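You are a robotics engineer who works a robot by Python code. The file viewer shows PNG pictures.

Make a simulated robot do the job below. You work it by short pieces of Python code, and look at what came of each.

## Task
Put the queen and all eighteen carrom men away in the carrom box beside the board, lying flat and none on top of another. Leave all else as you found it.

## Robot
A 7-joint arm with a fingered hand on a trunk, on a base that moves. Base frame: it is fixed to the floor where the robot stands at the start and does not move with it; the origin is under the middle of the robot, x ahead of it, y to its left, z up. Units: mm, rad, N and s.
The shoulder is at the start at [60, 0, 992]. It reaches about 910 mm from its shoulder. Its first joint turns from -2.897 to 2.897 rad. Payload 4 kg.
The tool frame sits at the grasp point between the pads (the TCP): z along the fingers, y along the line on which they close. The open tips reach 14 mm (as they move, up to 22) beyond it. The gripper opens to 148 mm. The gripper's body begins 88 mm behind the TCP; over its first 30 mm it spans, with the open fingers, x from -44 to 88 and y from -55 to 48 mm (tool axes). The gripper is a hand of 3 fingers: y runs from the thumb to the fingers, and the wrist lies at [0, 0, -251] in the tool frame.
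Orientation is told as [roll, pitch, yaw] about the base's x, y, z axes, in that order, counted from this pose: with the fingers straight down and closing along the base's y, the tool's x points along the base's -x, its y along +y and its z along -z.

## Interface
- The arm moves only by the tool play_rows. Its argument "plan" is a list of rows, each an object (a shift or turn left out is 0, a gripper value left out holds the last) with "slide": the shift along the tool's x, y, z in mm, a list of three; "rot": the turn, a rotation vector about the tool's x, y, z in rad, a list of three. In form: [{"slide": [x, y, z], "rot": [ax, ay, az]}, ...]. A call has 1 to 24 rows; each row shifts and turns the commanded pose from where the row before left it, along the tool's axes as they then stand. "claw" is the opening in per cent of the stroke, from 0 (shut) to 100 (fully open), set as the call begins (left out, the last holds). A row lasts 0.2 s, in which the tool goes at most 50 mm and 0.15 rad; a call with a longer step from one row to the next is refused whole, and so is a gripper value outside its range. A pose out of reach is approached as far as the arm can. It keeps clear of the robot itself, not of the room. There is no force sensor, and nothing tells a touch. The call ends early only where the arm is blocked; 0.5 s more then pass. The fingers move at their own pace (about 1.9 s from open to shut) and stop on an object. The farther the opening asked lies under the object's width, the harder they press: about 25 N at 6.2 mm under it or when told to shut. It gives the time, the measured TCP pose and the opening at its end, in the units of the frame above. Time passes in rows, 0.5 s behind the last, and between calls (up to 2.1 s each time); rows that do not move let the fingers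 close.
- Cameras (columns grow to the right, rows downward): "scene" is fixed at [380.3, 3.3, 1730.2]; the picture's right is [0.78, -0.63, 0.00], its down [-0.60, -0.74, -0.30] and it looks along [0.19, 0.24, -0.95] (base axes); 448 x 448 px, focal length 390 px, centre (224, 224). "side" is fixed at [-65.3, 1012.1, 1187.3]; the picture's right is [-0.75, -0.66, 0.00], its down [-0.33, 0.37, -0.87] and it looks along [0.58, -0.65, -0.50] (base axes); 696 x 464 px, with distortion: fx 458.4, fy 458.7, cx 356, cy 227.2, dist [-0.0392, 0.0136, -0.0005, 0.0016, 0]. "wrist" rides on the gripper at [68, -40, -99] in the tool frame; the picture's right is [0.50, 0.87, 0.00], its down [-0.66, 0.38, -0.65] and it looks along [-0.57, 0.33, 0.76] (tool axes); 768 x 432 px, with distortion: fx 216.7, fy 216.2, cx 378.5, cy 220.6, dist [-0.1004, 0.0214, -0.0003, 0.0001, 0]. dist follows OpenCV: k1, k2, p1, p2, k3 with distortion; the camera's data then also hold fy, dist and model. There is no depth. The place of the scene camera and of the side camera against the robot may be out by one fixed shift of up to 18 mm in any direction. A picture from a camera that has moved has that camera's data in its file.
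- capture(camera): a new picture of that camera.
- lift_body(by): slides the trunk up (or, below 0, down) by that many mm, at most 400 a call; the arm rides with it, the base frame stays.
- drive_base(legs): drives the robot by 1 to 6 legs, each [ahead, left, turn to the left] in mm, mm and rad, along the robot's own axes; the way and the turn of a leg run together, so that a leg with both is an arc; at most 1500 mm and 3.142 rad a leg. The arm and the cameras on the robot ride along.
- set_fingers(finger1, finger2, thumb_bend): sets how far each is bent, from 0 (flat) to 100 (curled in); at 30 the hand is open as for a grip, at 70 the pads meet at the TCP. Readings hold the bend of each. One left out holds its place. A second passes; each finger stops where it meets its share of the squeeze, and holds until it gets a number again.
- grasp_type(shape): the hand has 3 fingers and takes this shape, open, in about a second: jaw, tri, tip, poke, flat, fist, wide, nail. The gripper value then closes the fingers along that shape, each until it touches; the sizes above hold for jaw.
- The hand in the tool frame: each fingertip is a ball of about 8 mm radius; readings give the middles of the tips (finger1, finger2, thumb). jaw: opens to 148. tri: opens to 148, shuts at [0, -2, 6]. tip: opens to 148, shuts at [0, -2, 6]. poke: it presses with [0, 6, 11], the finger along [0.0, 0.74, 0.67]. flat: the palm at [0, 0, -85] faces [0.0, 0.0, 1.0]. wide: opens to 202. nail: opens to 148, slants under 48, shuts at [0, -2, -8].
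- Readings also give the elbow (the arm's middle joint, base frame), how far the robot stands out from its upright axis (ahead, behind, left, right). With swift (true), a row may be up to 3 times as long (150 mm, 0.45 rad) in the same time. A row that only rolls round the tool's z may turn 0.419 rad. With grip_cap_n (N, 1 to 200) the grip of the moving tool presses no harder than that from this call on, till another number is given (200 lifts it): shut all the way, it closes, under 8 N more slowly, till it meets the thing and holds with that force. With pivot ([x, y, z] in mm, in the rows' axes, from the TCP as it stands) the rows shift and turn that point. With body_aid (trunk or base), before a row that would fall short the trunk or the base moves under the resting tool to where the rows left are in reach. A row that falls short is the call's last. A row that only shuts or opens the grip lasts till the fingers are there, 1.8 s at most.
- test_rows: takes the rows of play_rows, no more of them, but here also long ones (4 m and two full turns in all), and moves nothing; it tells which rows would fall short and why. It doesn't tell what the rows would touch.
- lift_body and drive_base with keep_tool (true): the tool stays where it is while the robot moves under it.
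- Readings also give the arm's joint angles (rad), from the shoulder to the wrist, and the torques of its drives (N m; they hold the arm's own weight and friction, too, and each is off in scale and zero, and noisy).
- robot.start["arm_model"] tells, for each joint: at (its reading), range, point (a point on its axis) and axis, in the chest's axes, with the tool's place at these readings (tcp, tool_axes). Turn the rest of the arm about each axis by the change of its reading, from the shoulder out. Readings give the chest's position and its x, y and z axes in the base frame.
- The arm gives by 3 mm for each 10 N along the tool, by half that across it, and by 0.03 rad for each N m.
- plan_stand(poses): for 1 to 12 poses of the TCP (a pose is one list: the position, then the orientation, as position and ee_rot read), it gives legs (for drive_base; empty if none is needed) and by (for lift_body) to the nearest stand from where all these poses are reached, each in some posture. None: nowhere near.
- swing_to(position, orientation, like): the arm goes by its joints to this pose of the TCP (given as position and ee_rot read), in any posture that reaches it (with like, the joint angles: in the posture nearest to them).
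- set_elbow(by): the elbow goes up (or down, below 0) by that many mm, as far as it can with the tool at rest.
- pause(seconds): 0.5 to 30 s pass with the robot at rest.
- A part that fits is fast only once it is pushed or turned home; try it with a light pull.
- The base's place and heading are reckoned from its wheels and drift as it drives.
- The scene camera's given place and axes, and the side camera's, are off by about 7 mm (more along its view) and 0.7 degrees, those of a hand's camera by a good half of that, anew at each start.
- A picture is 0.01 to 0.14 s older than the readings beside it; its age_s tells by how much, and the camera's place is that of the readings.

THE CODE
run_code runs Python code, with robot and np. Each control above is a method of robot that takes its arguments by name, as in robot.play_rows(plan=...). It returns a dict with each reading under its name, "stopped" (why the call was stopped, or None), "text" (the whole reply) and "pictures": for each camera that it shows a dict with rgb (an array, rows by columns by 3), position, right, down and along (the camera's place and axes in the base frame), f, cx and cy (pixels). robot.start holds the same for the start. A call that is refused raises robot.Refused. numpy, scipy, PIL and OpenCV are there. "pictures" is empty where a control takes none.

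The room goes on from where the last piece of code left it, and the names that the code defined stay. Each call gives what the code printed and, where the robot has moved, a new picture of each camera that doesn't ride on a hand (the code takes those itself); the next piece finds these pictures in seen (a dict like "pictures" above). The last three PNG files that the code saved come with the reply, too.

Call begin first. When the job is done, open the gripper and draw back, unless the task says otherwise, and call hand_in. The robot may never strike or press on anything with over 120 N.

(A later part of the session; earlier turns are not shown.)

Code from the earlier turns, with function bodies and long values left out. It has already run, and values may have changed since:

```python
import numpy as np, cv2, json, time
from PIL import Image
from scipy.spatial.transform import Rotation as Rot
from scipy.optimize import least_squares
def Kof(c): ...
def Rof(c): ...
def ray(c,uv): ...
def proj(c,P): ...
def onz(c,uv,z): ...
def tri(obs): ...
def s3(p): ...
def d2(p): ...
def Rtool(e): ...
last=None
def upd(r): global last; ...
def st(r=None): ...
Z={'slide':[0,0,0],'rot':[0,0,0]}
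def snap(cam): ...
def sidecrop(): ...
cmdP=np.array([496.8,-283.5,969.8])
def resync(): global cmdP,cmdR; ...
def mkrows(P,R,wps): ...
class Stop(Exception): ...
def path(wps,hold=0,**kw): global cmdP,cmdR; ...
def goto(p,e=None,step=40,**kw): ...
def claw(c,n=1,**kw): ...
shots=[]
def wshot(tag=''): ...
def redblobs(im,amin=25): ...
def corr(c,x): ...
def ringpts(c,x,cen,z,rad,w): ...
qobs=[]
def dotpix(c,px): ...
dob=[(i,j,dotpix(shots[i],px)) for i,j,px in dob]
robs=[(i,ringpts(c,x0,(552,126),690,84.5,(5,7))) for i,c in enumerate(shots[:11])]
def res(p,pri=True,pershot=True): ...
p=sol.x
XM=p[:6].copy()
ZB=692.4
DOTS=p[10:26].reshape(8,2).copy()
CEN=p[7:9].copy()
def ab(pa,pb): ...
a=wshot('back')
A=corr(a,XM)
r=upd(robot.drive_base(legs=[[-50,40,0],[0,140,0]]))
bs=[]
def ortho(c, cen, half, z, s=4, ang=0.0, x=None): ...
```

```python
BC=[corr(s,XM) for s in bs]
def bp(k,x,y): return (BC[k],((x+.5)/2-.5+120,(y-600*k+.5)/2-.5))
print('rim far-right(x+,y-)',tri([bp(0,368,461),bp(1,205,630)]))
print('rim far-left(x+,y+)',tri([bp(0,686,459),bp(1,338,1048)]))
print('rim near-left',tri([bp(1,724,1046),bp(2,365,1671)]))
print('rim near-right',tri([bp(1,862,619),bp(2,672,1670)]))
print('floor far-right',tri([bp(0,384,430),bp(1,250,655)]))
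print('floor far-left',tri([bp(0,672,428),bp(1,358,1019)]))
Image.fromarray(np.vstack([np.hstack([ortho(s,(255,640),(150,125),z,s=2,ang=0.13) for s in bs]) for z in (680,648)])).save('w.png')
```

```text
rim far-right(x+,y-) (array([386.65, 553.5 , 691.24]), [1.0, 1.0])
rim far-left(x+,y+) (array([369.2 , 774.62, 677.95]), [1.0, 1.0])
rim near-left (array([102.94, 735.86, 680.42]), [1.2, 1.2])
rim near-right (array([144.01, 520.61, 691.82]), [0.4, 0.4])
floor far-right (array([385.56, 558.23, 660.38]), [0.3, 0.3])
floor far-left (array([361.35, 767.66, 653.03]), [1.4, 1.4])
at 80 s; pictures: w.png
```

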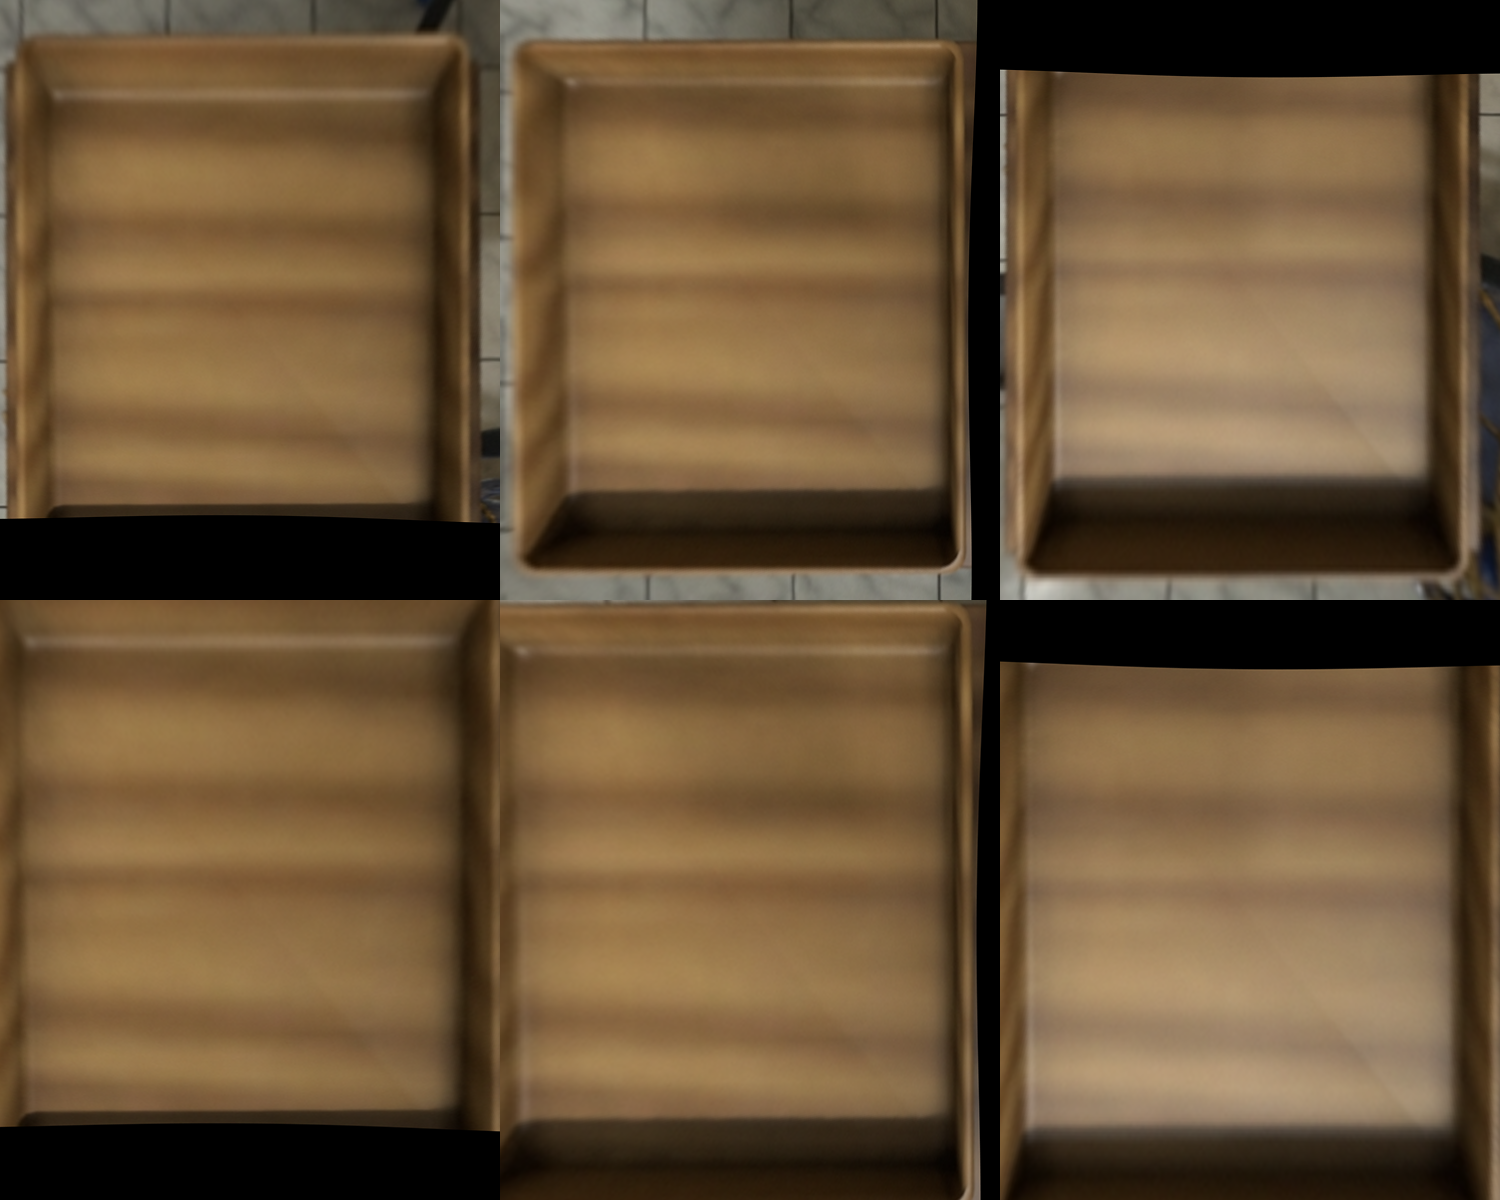

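```python
BOXC=np.array([251.3,642.1]);BOXA=0.133
path([((280,600,830),1.4),((420,330,830),0.5)])
n0=len(shots)
ax=np.array([-0.5,0.866,0])
views=[((540,130,810),Rtool([0,0,0.])),((520,150,810),Rtool([0,0,-1.2])),((530,140,810),Rtool([0,0,1.0])),
 ((520,110,800),Rot.from_rotvec(ax*0.45).as_matrix()@Rtool([0,0,0])),((520,110,800),Rot.from_rotvec(-ax*0.3).as_matrix()@Rtool([0,0,0])),
 ((520,110,820),Rot.from_rotvec([0.866*.35,.5*.35,0]).as_matrix()@Rtool([0,0,0])),((520,110,820),Rot.from_rotvec([-0.866*.35,-.5*.35,0]).as_matrix()@Rtool([0,0,0]))]
for p_,R_ in views:
    goto(p_,R_,hold=2);print(last['joint angles'],np.array(last['position'])-cmdP);wshot('cal2')
goto((480,250,800),0.)
ims=[s['rgb'] for s in shots[n0+1:]]
Image.fromarray(np.vstack([np.hstack(ims[i:i+2]) for i in (0,2,4)])).save('w.png')
```

```text
[0.208, 0.827, 0.175, 1.499, -0.175, 0.834, -1.543] [0.8 0.9 1.1]
[-0.035, 0.771, -0.126, 1.609, 0.126, 0.766, -0.517] [1.3 0.8 0.3]
[0.344, 0.836, 0.396, 1.553, -0.393, 0.831, -2.374] [ 1.3  0.6 -1.2]
[0.051, 1.093, 0.058, 1.068, -0.283, 1.384, -1.478] [ 1.2  0.8 -1.3]
[0.513, 0.74, 0.363, 1.834, -0.079, 0.386, -1.766] [ 1.7  0.5 -1.8]
[0.466, 0.97, 0.37, 1.285, -0.052, 1.166, -1.759] [ 0.8  0.7 -0.3]
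[-0.061, 0.686, -0.065, 1.801, -0.522, 0.538, -1.122] [ 2.   1.9 -1.3]
at 100 s; pictures: scene, side, w.png
```

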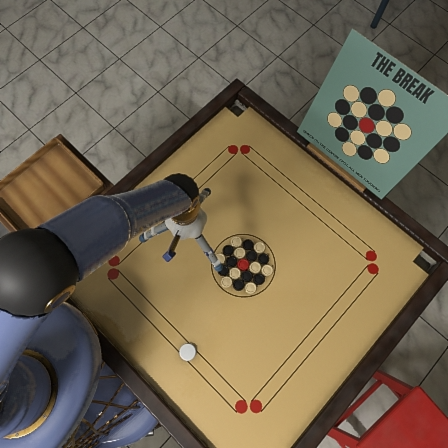

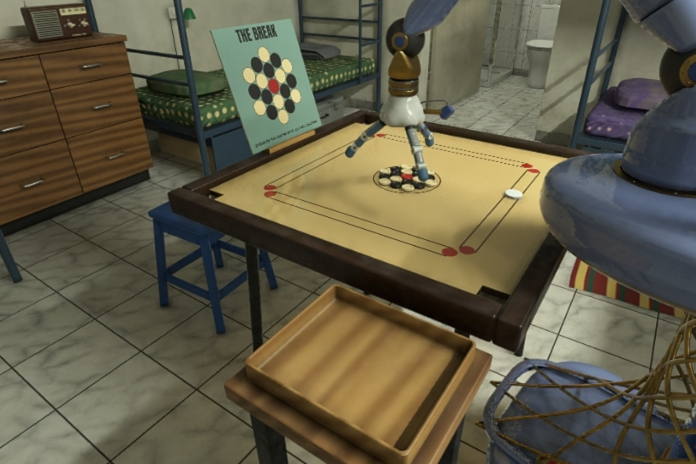

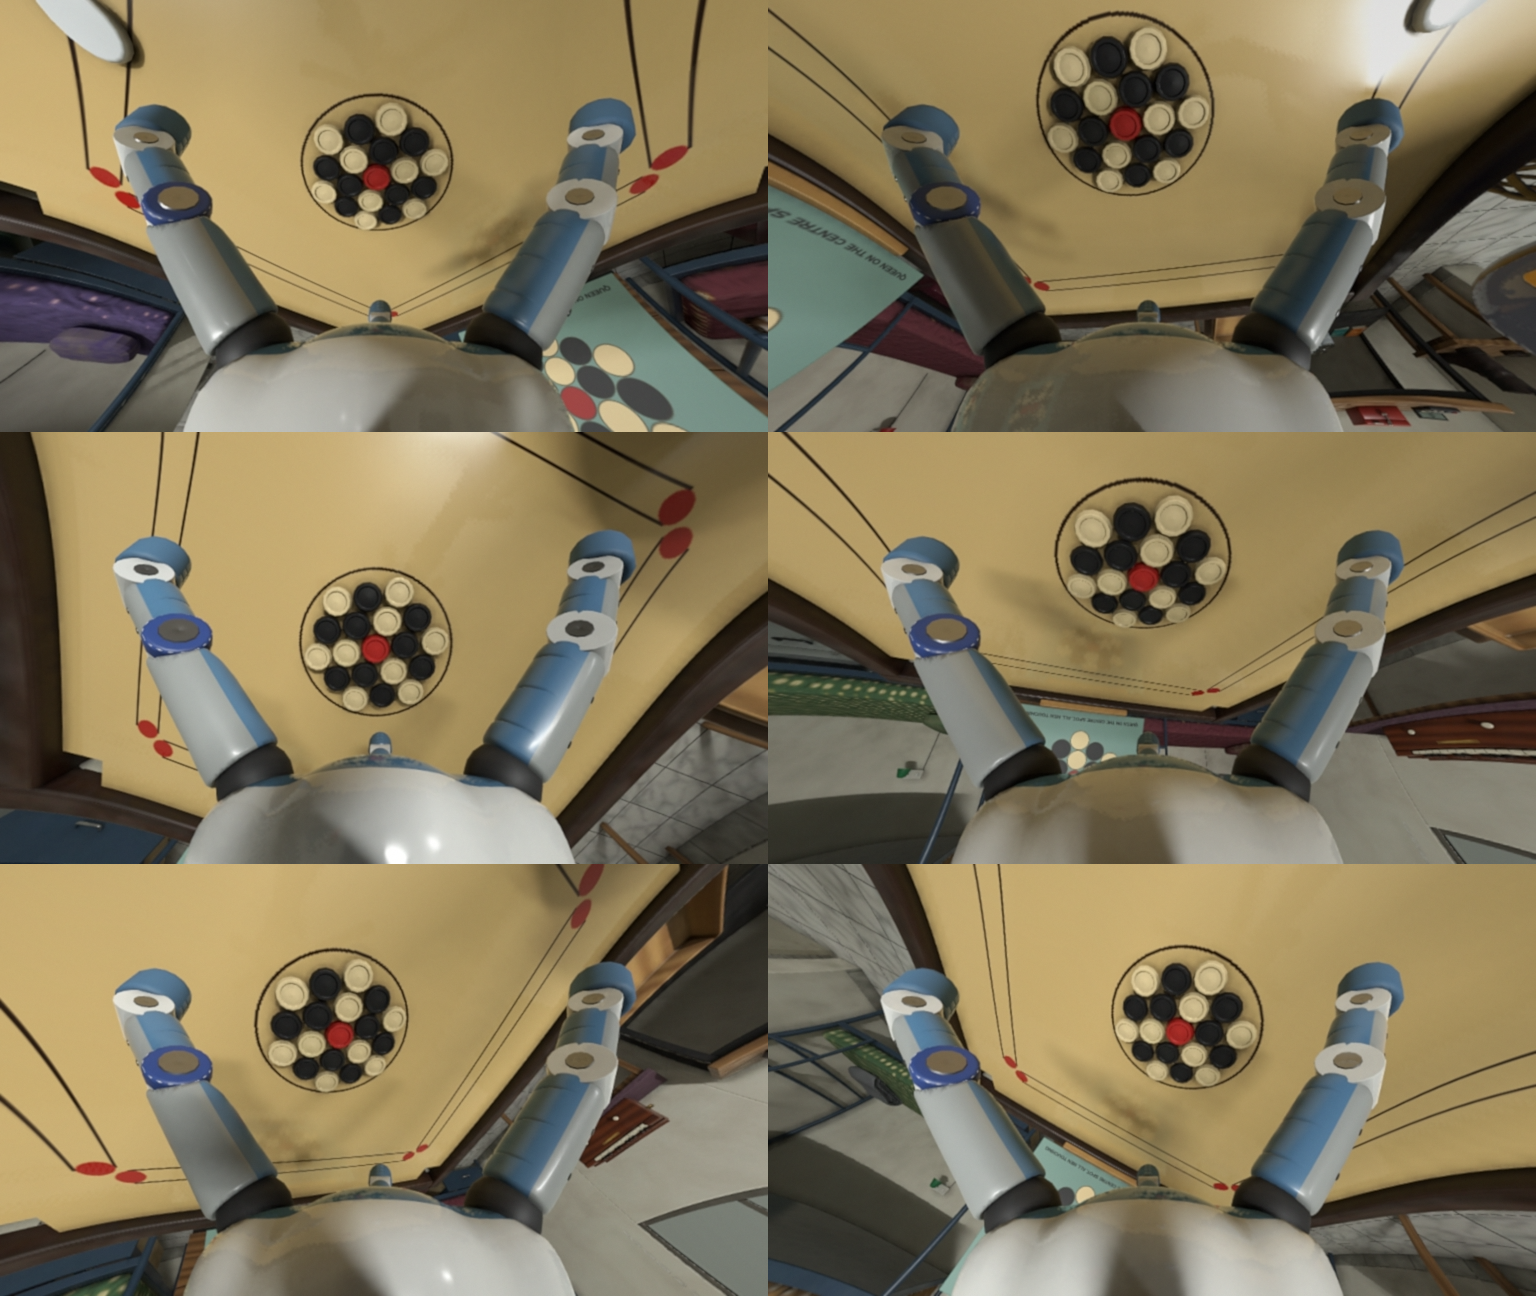

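```python
idx2=list(range(n0,n0+7));q2=[];d2o=[]
for i in idx2:
    c=shots[i];cc=corr(c,XM)
    for ce,stt,m in redblobs(c['rgb']):
        ys,xs=np.nonzero(m)
        if stt[0]<2 or stt[1]<2 or stt[0]+stt[2]>766 or ray(c,ce)[0,2]>-0.15: continue
        P=onz(cc,np.c_[xs,ys],ZB);pm=P.mean(0);ev=np.sqrt(np.linalg.eigvalsh(np.cov(P[:,:2].T)))*4
        d=np.linalg.norm(DOTS-pm[:2],axis=1)
        if d.min()<16 and ev[0]>25.5: d2o.append((i,d.argmin(),dotpix(c,np.c_[xs,ys])))
        if np.linalg.norm(pm[:2]-CEN)<20: q2.append((i,ce))
qq=tri([(corr(shots[i],XM),ce) for i,ce in q2]);print(qq,len(d2o))
r2=[(i,ringpts(shots[i],XM,qq[0][:2],ZB,84,(5,7))) for i in idx2];print([len(r) for i,r in r2])
allidx=list(range(13))+idx2
def res2(p):
    x=p[:6];z=p[6];cen=p[7:9];rad=p[9];dd=p[10:26].reshape(8,2);q=p[26:29];sh=p[29:32];off=p[32:].reshape(-1,6)
    cs={i:corr(shots[i],x+off[k]) for k,i in enumerate(allidx)};out=[]
    ca,sa=np.cos(sh[2]/1000),np.sin(sh[2]/1000)
    def T(i,v): 
        v=np.array(v[:2])
        return v if i<13 else cen+sh[:2]+np.array([[ca,-sa],[sa,ca]])@(v-cen)
    for i,j,uv in dob+d2o: out+=list((proj(cs[i],[*T(i,dd[j]),z])[0]-uv)/0.4)
    for i,uv in qobs+q2: out+=list((proj(cs[i],[*T(i,q),q[2]])[0]-uv)/0.6)
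    for i,uv in robs+r2:
        if len(uv): out+=list((np.linalg.norm(onz(cs[i],uv,z)[:,:2]-T(i,cen),axis=1)-rad)/0.6)
    out+=list(x/np.array([4,4,4,7,7,7.]));out+=list((off/np.array([.5,.5,.5,1.5,1.5,1.5])).ravel())
    return np.array(out)
sol2=least_squares(res2,np.r_[p[:29],0,0,0,np.zeros(20*6)],loss='soft_l1');pp=sol2.x
sd=np.sqrt(np.diag(np.linalg.inv(sol2.jac.T@sol2.jac)))
print('mount',pp[:6],sd[:6]);print('z,cen,rad',pp[6:10],sd[6:10]);print('Q',pp[26:29],'shift',pp[29:32]);print(np.sqrt(np.mean(sol2.fun**2)))
XM=pp[:6].copy();ZB=pp[6];CEN=pp[7:9]+pp[29:31]
Image.fromarray(np.vstack([np.hstack([ortho(shots[i],CEN,90,ZB+7,s=4) for i in ii]) for ii in ((n0,n0+1),(n0+2,n0+3))])).save('w.png')
```

```text
(array([551.46, 123.61, 698.04]), [0.4, 2.9, 1.2, 3.3, 1.8, 2.5, 1.8]) 13
[72, 63, 67, 72, 43, 69, 68]
mount [ 0.91  3.79 -7.45 -4.64 -8.73  6.68] [0.29 0.71 0.83 0.87 1.43 1.51]
z,cen,rad [700.22 552.56 125.88  83.99] [1.07 0.24 0.23 0.15]
Q [552.07 125.73 702.49] shift [ 0.43 -1.64 -0.45]
0.41872406536990514
at 100 s; pictures: w.png
```

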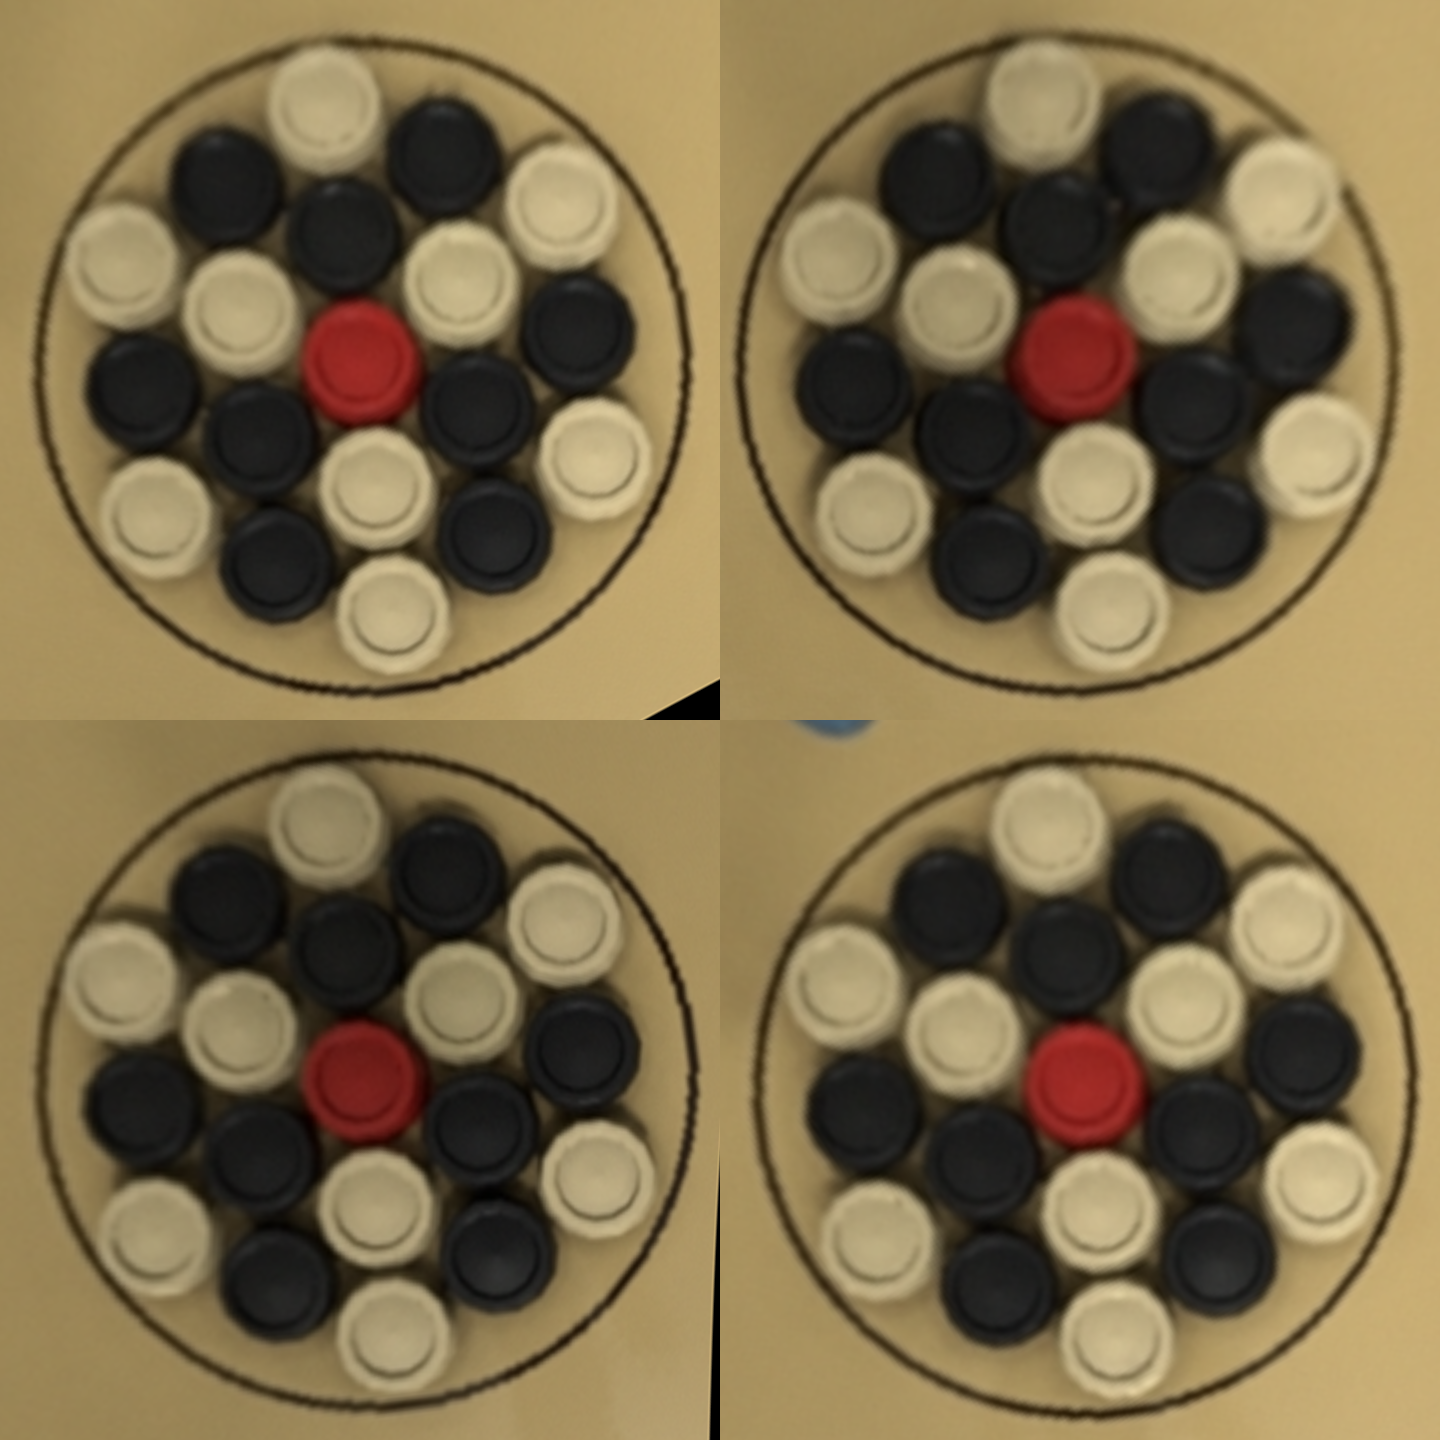

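```python
upd(robot.grasp_type(shape='nail'));claw(28,2);st()
goto((480,260,715),0.,step=25,hold=1);st()
for z in (708,705,703,701.5,700,698.5,697):
    r=goto((480,260,z),0.,hold=1);print(z,r['position'],r['finger_gap'],r['fingertips'],r['joint torques'])
    if r['position'][2]-z>3.5:break
c=wshot();Image.fromarray(c['rgb'][100:320,230:530]).resize((1200,880),Image.LANCZOS).save('w.png')
goto((480,260,740),0.,step=15);st()
```

```text
t 104.0 pos [481.2, 250.4, 800.5] rot [-0.002, -0.001, 0.002] gap 40.8 tips [[25.3, 13.9, -8.3], [-24.6, 14.1, -8.3], [-0.3, -27.5, -8.4]] chestz 1051.8
t 105.3 pos [480.9, 259.9, 715.0] rot [-0.002, -0.001, 0.002] gap 40.9 tips [[25.3, 13.9, -8.3], [-25.5, 14.0, -7.7], [-0.3, -27.5, -8.4]] chestz 1051.8
708 [481.6, 260.7, 709.2] 40.9 [[25.3, 13.9, -8.3], [-25.5, 14.0, -7.7], [-0.3, -27.5, -8.4]] [-0.44, -17.12, 0.84, -3.89, -0.04, 0.0, 0.07]
705 [482.0, 261.2, 704.8] 40.9 [[25.3, 13.9, -8.3], [-25.5, 14.0, -7.7], [-0.3, -27.5, -8.4]] [-0.55, -16.99, 1.14, -3.95, -0.03, 0.04, 0.07]
703 [481.3, 260.9, 703.5] 40.9 [[25.3, 13.9, -8.3], [-25.5, 14.0, -7.7], [-0.3, -27.5, -8.4]] [-0.4, -16.34, 1.02, -4.08, -0.04, 0.01, 0.06]
701.5 [480.3, 260.7, 701.4] 40.9 [[25.3, 13.9, -8.3], [-25.5, 14.0, -7.7], [-0.3, -27.5, -8.4]] [-0.4, -16.31, 1.12, -3.93, 0.01, 0.17, 0.06]
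700 [481.6, 261.0, 700.8] 40.9 [[25.3, 13.9, -8.3], [-25.5, 14.0, -7.7], [-0.3, -27.5, -8.4]] [-0.21, -16.69, 1.2, -3.67, -0.01, 0.09, 0.04]
698.5 [480.6, 261.0, 698.9] 41.1 [[25.3, 13.9, -8.3], [-25.5, 14.0, -7.7], [-0.3, -27.5, -8.4]] [-0.33, -15.1, 0.97, -3.77, 0.01, 0.08, 0.08]
697 [480.7, 261.2, 698.6] 41.5 [[25.0, 14.1, -8.4], [-25.8, 14.1, -8.5], [-0.3, -27.5, -8.4]] [-0.07, -15.01, 0.92, -3.15, -0.1, -0.11, 0.01]
t 110.2 pos [479.9, 261.3, 740.2] rot [-0.002, -0.002, 0.003] gap 40.9 tips [[24.4, 14.1, -7.9], [-25.0, 15.3, -8.3], [-0.2, -29.9, -8.4]] chestz 1051.8
at 110 s; pictures: scene, side, w.png
```

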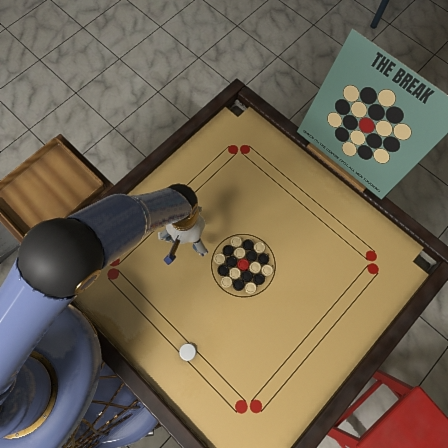

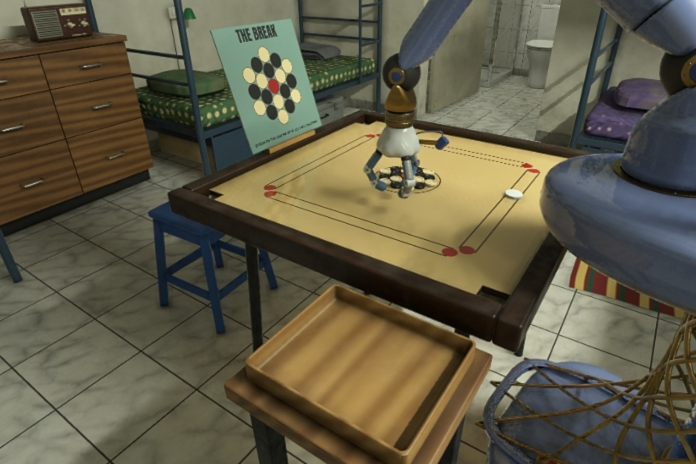

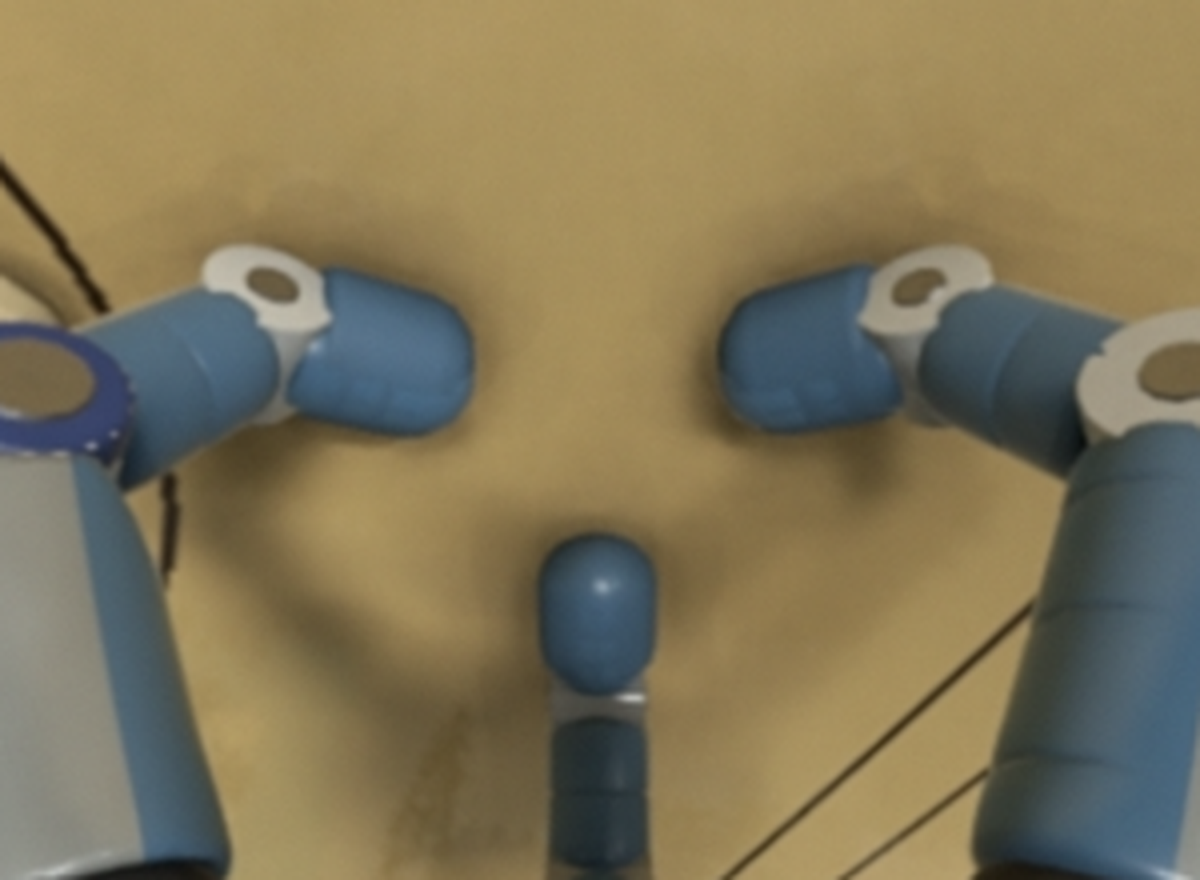

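```python
ZB=700.;ZBOX=664.
from scipy.ndimage import maximum_filter
def o2w(ij,cen,half,s,ang=0.):
    hx,hy=(half,half) if np.isscalar(half) else half
    u=hx-(ij[0]+.5)/s;v=hy-(ij[1]+.5)/s
    return np.array([cen[0]+u*np.cos(ang)-v*np.sin(ang),cen[1]+u*np.sin(ang)+v*np.cos(ang)])
def w2o(p,cen,half,s,ang=0.):
    hx,hy=(half,half) if np.isscalar(half) else half
    d=np.array(p[:2])-cen;u=d[0]*np.cos(ang)+d[1]*np.sin(ang);v=-d[0]*np.sin(ang)+d[1]*np.cos(ang)
    return (int(round((hy-v)*s-.5)),int(round((hx-u)*s-.5)))
def disk(r,s):
    n=int(np.ceil(r*s))+1;y,x=np.mgrid[-n:n+1,-n:n+1];return np.clip(r*s-np.hypot(x,y)+.5,0,1).astype(np.float32)
def classes(o):
    f=o.astype(np.float32)+1;R,G,B=f[...,0],f[...,1],f[...,2]
    sg=lambda x:1/(1+np.exp(-np.clip(x,-30,30)))
    valid=(o.sum(-1)>0)
    blk=sg((52-R)/5)*sg((B/R-0.72)/0.05)*sg((1.35-B/R)/0.05)*valid
    red=sg((0.42-G/R)/0.03)*sg((R-60)/8)
    wht=sg((B/R-0.615)/0.015)*sg((R-100)/8)*sg((0.86-B/R)/0.02)
    return {'B':blk,'W':wht,'Q':red}
def detect(c,cen,half,z,ang=0.,s=3,thr=0.72):
    o=ortho(c,cen,half,z+4,s=s,ang=ang);out=[]
    for k,m in classes(o).items():
        d=disk(15.0,s);sc=cv2.filter2D(m.astype(np.float32),-1,d/d.sum(),borderType=cv2.BORDER_CONSTANT)
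        sc=cv2.GaussianBlur(sc,(0,0),1.0*s)
        mx=(sc==maximum_filter(sc,size=int(16*s)))&(sc>thr*0.8)
        for i,j in zip(*np.nonzero(mx)): out.append((k,o2w((i,j),cen,half,s,ang),float(sc[i,j])))
    out.sort(key=lambda t:-t[2]);keep=[]
    for t in out:
        if all(np.linalg.norm(t[1]-u[1])>24 for u in keep):keep.append(t)
    v=o.copy()
    for n,(k,p_,sc) in enumerate(keep):
        xy=w2o(p_,cen,half,s,ang);cv2.circle(v,xy,int(15*s),(0,255,0),1);cv2.putText(v,f'{n}',(xy[0]-8,xy[1]+5),0,0.5,(0,200,255),2)
    return keep,v
vs=[]
for i in (n0,n0+1,n0+2):
    k,v=detect(shots[i],CEN,90,ZB);vs.append(v);print(len(k),[(a,round(c,2)) for a,b,c in k])
o=ortho(shots[n0],CEN,90,ZB+4,s=3);f=o.astype(float)+1
Image.fromarray(np.vstack([np.hstack(vs),np.hstack([np.repeat((np.clip(x,0,1)*255).astype(np.uint8)[...,None],3,2) for x in ((f[...,2]/f[...,0]-.4)*2.5,classes(o)['W'],classes(o)['B'])])])).save('w.png')
```

```text
19 [('Q', 0.96), ('W', 0.96), ('W', 0.95), ('W', 0.95), ('W', 0.94), ('W', 0.94), ('W', 0.93), ('W', 0.93), ('W', 0.91), ('W', 0.91), ('B', 0.85), ('B', 0.84), ('B', 0.81), ('B', 0.8), ('B', 0.8), ('B', 0.8), ('B', 0.78), ('B', 0.78), ('B', 0.77)]
19 [('Q', 0.96), ('W', 0.96), ('W', 0.96), ('W', 0.95), ('W', 0.94), ('W', 0.93), ('W', 0.93), ('W', 0.92), ('W', 0.92), ('W', 0.91), ('B', 0.86), ('B', 0.85), ('B', 0.84), ('B', 0.83), ('B', 0.83), ('B', 0.8), ('B', 0.79), ('B', 0.78), ('B', 0.78)]
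19 [('Q', 0.94), ('W', 0.93), ('W', 0.91), ('W', 0.9), ('W', 0.9), ('W', 0.9), ('W', 0.9), ('W', 0.87), ('B', 0.86), ('W', 0.86), ('W', 0.86), ('B', 0.85), ('B', 0.85), ('B', 0.85), ('B', 0.82), ('B', 0.8), ('B', 0.8), ('B', 0.79), ('B', 0.78)]
at 110 s; pictures: w.png
```

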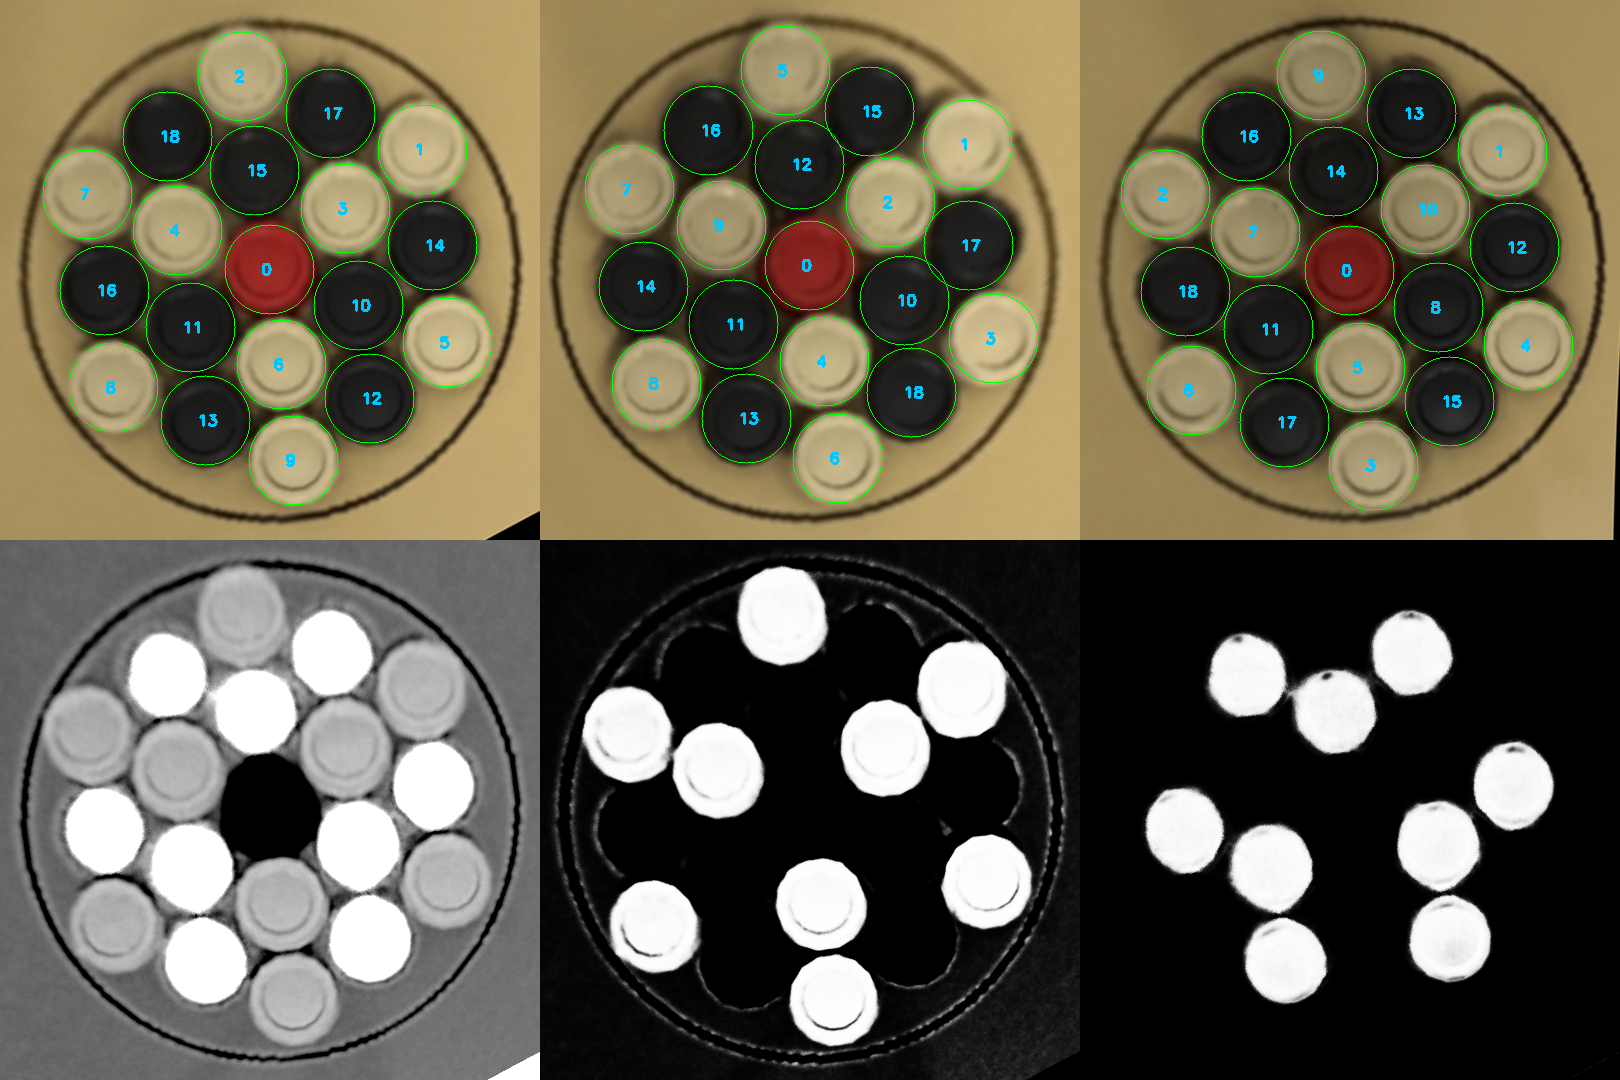

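```python
men,_=detect(shots[n0],CEN,90,ZB)
m=min(men,key=lambda t:np.linalg.norm(t[1]-[514,176]))[1];print(m)
goto((480,260,760),0.)
upd(robot.grasp_type(shape='tip'));claw(0,1,grip_cap_n=8);st()
goto((*m,745),0.);goto((*m,727),0.,step=10,hold=1);st()
for z in (724,722,720.5,719.5):
    r=goto((*m,z),0.,hold=1);print(z,r['position'],r['finger_gap'],r['fingertips'],r['joint torques'])
c1=wshot()
u=(m-CEN)/np.linalg.norm(m-CEN);t=m+u*50
goto((*t,719.5),0.,step=8,hold=1);st()
c2=wshot()
goto((*t,745),0.,step=10);claw(30,2);st();c3=wshot()
k,v=detect(c3,t,70,ZB);print(t,k)
Image.fromarray(np.vstack([np.hstack([cv2.resize(c['rgb'][90:300,240:520],None,fx=2,fy=2,interpolation=cv2.INTER_CUBIC) for c in cs]) for cs in ((c1,c2,c3),)])).save('w.png');Image.fromarray(v).save('v.png')
```

```text
[513.82 176.41]
t 117.3 pos [481.0, 260.2, 758.6] rot [-0.002, -0.001, 0.002] gap 5.8 tips [[9.3, 6.3, 6.3], [-7.9, 4.8, 6.0], [0.1, -11.1, 5.3]] chestz 1051.8
t 119.2 pos [514.6, 176.9, 726.7] rot [-0.002, -0.001, 0.002] gap 0.3 tips [[6.0, 3.0, 6.9], [-6.1, 3.6, 7.1], [-0.5, -6.9, 6.3]] chestz 1051.8
724 [514.3, 176.9, 724.7] 0.3 [[6.0, 3.0, 6.9], [-6.1, 3.6, 7.1], [-0.5, -6.9, 6.3]] [-0.42, -17.37, 1.14, -4.05, -0.06, 0.0, 0.05]
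722 [514.5, 177.0, 724.3] 0.3 [[6.0, 3.0, 6.9], [-4.8, 2.7, 6.8], [-0.5, -6.9, 6.3]] [0.05, -15.33, 0.91, -3.35, -0.07, 0.03, 0.03]
720.5 [515.4, 176.4, 723.4] 0.3 [[6.0, 3.0, 6.9], [-4.8, 2.7, 6.8], [-0.5, -6.9, 6.3]] [-0.13, -13.65, 0.93, -3.0, -0.03, 0.06, 0.04]
719.5 [515.5, 176.1, 723.3] 0.3 [[6.0, 3.0, 6.9], [-4.8, 2.7, 6.8], [-0.5, -6.9, 6.3]] [0.26, -12.68, 0.53, -2.35, -0.09, 0.19, 0.02]
t 123.3 pos [484.3, 216.4, 720.6] rot [-0.004, -0.002, 0.003] gap 0.3 tips [[6.0, 3.0, 6.9], [-5.7, 3.2, 7.3], [-0.5, -6.9, 6.3]] chestz 1052.8
t 125.4 pos [484.4, 217.2, 745.4] rot [-0.003, -0.001, 0.002] gap 43.5 tips [[25.9, 14.1, 6.0], [-25.8, 14.7, 6.0], [-0.2, -29.3, 5.8]] chestz 1052.8
[483.8  216.39] []
at 125 s; pictures: scene, side, w.png, v.png
```

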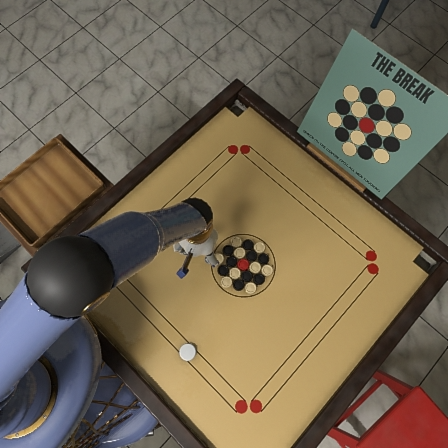

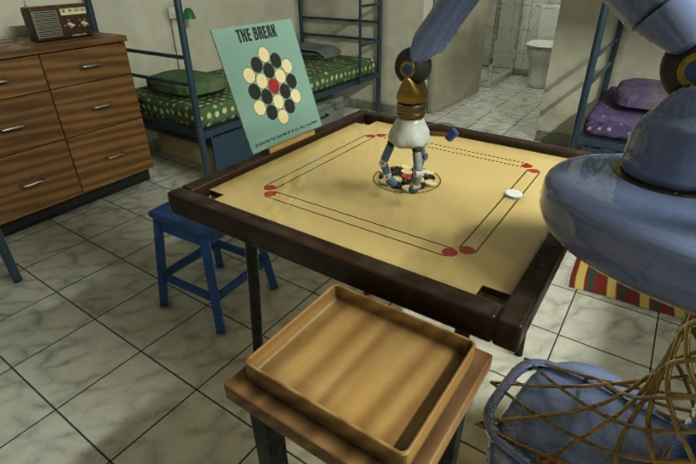

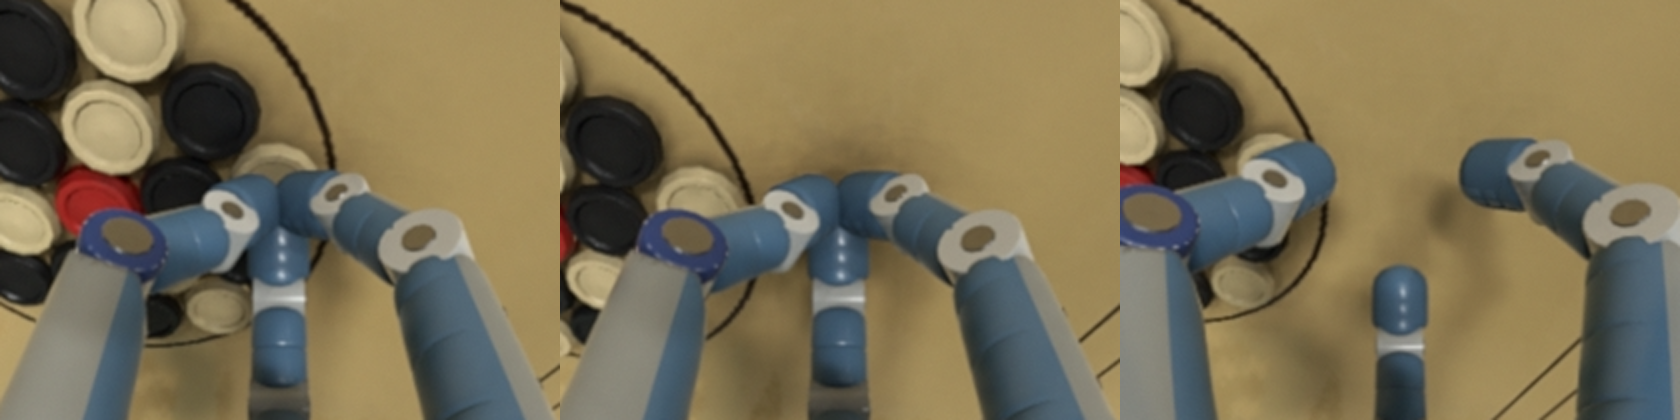

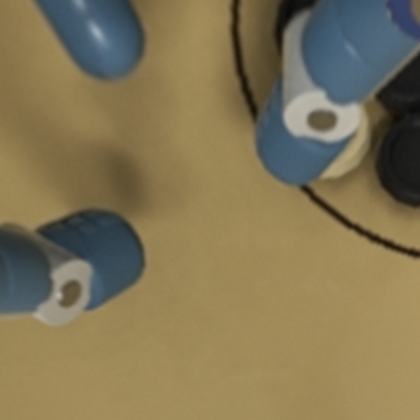

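```python
RM=15.3
SH=np.array([11.,181.]);STRIKER=np.array([306.,45.])
def fingerdirs(yaw): # base-frame directions of thumb, finger2, finger1
    return yaw+np.radians([-90,30,150])
YS=np.radians(np.arange(-60,60,4.))
def clearance(P,i,others,r0=28.,r1=32.):
    # best clearance (mm) between the finger footprints and the other men, over yaw
    if len(others)==0: return 50.,0.
    D=P[others]-P[i];D=D[np.linalg.norm(D,axis=1)<75]
    if len(D)==0: return 20.,0.
    a=YS[:,None]+np.radians([-90,30,150])[None];U=np.stack([np.cos(a),np.sin(a)],-1)
    t=np.clip(U@D.T,r0,r1);d=np.linalg.norm(U[:,:,None,:]*t[...,None]-D[None,None],axis=-1).min((1,2))-RM-8.3
    j=np.argmax(np.minimum(d,12)-0.5*np.abs(YS));return d[j],YS[j]
def peel(P,need=2.5):
    left=list(range(len(P)));order=[]
    while True:
        got=False
        for i in list(left):
            if np.linalg.norm(P[i]-SH)>632: continue
            c,y=clearance(P,i,[j for j in left if j!=i])
            if c>=need: left.remove(i);order.append(i);got=True
        if not got: return order
def simpush(P,A,B,rp=8.3,n=60):
    K=len(A);X=np.repeat(P[None],K,0).astype(np.float32);N=len(P);eye=np.eye(N,dtype=np.float32)*1e3
    for s in range(1,n+1):
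        F=(A+(B-A)*s/n).astype(np.float32)
        for it in range(5):
            d=X-F[:,None];L=np.linalg.norm(d,axis=-1);X+=d*(np.maximum(RM+rp-L,0)/L)[...,None]
            d=X[:,:,None]-X[:,None];L=np.sqrt((d*d).sum(-1))+eye;X+=0.55*(d*(np.maximum(2*RM-L,0)/L)[...,None]).sum(2)
    return X.astype(float)
def spread(P):
    d=np.linalg.norm(P[:,None]-P[None],axis=-1)[np.triu_indices(len(P),1)];return np.clip((52-d)/20,0,1).sum()
def planpush(P,K=500,seed=0,Lr=(40,170)):
    rg=np.random.default_rng(seed);A=[];B=[];c=P.mean(0)
    while len(A)<K:
        i=rg.integers(len(P));th=rg.uniform(0,2*np.pi);u=np.array([np.cos(th),np.sin(th)])
        a=P[i]-u*31+np.array([-u[1],u[0]])*rg.uniform(-17,17);b=a+u*rg.uniform(*Lr)
        if min(np.linalg.norm(P-a,axis=1).min(),np.linalg.norm(P-(a-u*4),axis=1).min())<28 or max(np.linalg.norm(a-SH),np.linalg.norm(b-SH))>640: continue
        A.append(a);B.append(b)
    A=np.array(A);B=np.array(B);X=simpush(P,A,B);sc=[]
    for x in X:
        pen=np.maximum(np.linalg.norm(x-SH,axis=1)-620,0).sum()*0.2+np.maximum(130-np.linalg.norm(x-STRIKER,axis=1),0).sum()*0.5+np.maximum(np.linalg.norm(x-CEN,axis=1)-170,0).sum()*0.1
        sc.append(-spread(x)-pen)
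    sc=np.array(sc);top=np.argsort(-sc)[:60]
    tot=[sc[k]+0.6*len(peel(X[k])) for k in top];k=top[int(np.argmax(tot))]
    return A[k],B[k],X[k]
def survey(cen=None,half=150,z=820,yaw=0.):
    cen=CEN if cen is None else cen
    v=np.array([np.cos(yaw+0.524),np.sin(yaw+0.524)])
    if cmdP[2]<750: goto((*cmdP[:2],760),None,step=20)
    goto((*(cen-v*15),z),yaw)
    if last['shape']!='wide': upd(robot.grasp_type(shape='wide'))
    c=wshot('survey');k,vis=detect(c,cen,half,ZB);return k,vis,c
men2,vis,c=survey(half=110)
P=np.array([t[1] for t in men2]);print(len(P),[np.round(np.linalg.norm(np.array([t[1] for t in men])-p_,axis=1).min(),1) for p_ in P])
t0=time.time();A_,B_,X=planpush(P);print(time.time()-t0,A_,B_,spread(P),spread(X),peel(X))
def drawplan(vis,A_,B_,X,cen,half):
    v=vis.copy();cv2.arrowedLine(v,w2o(A_,cen,half,3),w2o(B_,cen,half,3),(255,0,0),2,tipLength=.05)
    for x in X: cv2.circle(v,w2o(x,cen,half,3),45,(0,120,255),1)
    return v
Image.fromarray(drawplan(vis,A_,B_,X,CEN,110)).save('v.png')
```

```text
19 [np.float64(2.1), np.float64(1.7), np.float64(1.7), np.float64(1.4), np.float64(1.5), np.float64(1.9), np.float64(1.2), np.float64(1.8), np.float64(2.2), np.float64(4.3), np.float64(1.9), np.float64(2.1), np.float64(1.9), np.float64(2.1), np.float64(2.4), np.float64(1.7), np.float64(1.9), np.float64(1.5), np.float64(1.7)]
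11.626585721969604 [582.34  39.25] [558.66 196.87] 40.59415544358056 27.35079226671782 [1, 4, 6]
at 128 s; pictures: scene, side, v.png
```

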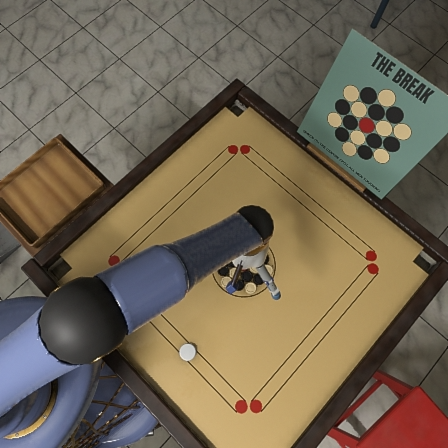

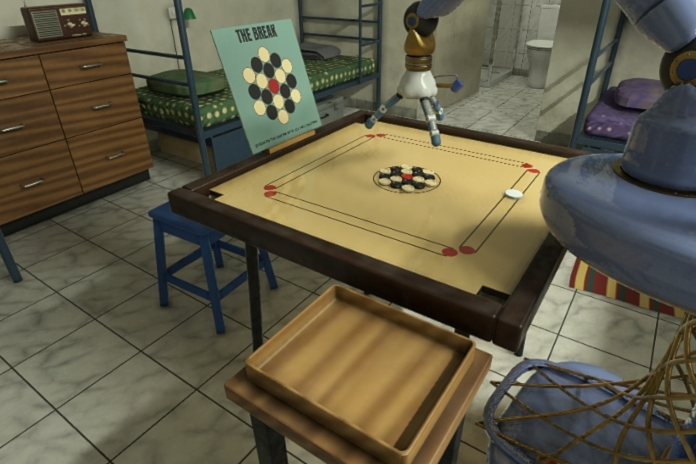

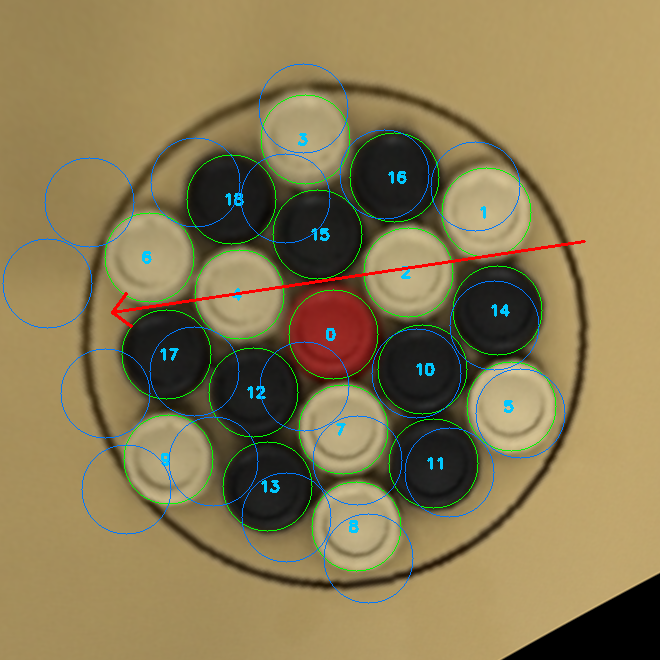

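```python
def wrap(a): return (a+np.pi)%(2*np.pi)-np.pi
def push(A_,B_,zs=ZB,gap=1.8,step=7,yaw=None,lift=50):
    u=(B_-A_)/np.linalg.norm(B_-A_)
    if yaw is None:
        yaw=wrap(np.arctan2(u[1],u[0])-np.pi/2)
        if yaw>1.3: yaw-=np.pi
        if yaw<-1.85: yaw+=np.pi
    if last['shape']!='poke': upd(robot.grasp_type(shape='poke'));upd(robot.play_rows(plan=[Z]*4,grip_cap_n=200))
    goto((*A_,max(zs+70,cmdP[2]-40)),yaw)
    tip=np.array(last['fingertips'][2]);off=(Rtool([0,0,yaw])@tip)[:2];z=zs+tip[2]+8+gap
    print('tip',tip,'z',z,'yaw',yaw)
    path([((*(A_-off),z+15),yaw,25),((*(A_-off),z),yaw,6)]);print(np.array(last['position'])-cmdP)
    goto((*(B_-off),z),yaw,step=step);print(np.array(last['position'])-cmdP,last['fingertips'][2])
    path([((*(B_-off-u*3),z),yaw,5),((*(B_-off-u*3),z+lift),yaw,15)])
push(A_,B_)
men2,vis,c=survey(half=150);P=np.array([t[1] for t in men2]);print(len(P),peel(P))
Image.fromarray(drawplan(vis,A_,B_,X,CEN,150)).save('v.png')
```

```text
tip [-0.4 -0.7  6.2] z 716.0 yaw 0.14914803866107817
[0.45 0.42 0.2 ]
[ 1.34 -0.6   0.8 ] [-0.4, -0.7, 6.2]
20 [0]
at 142 s; pictures: scene, side, v.png
```

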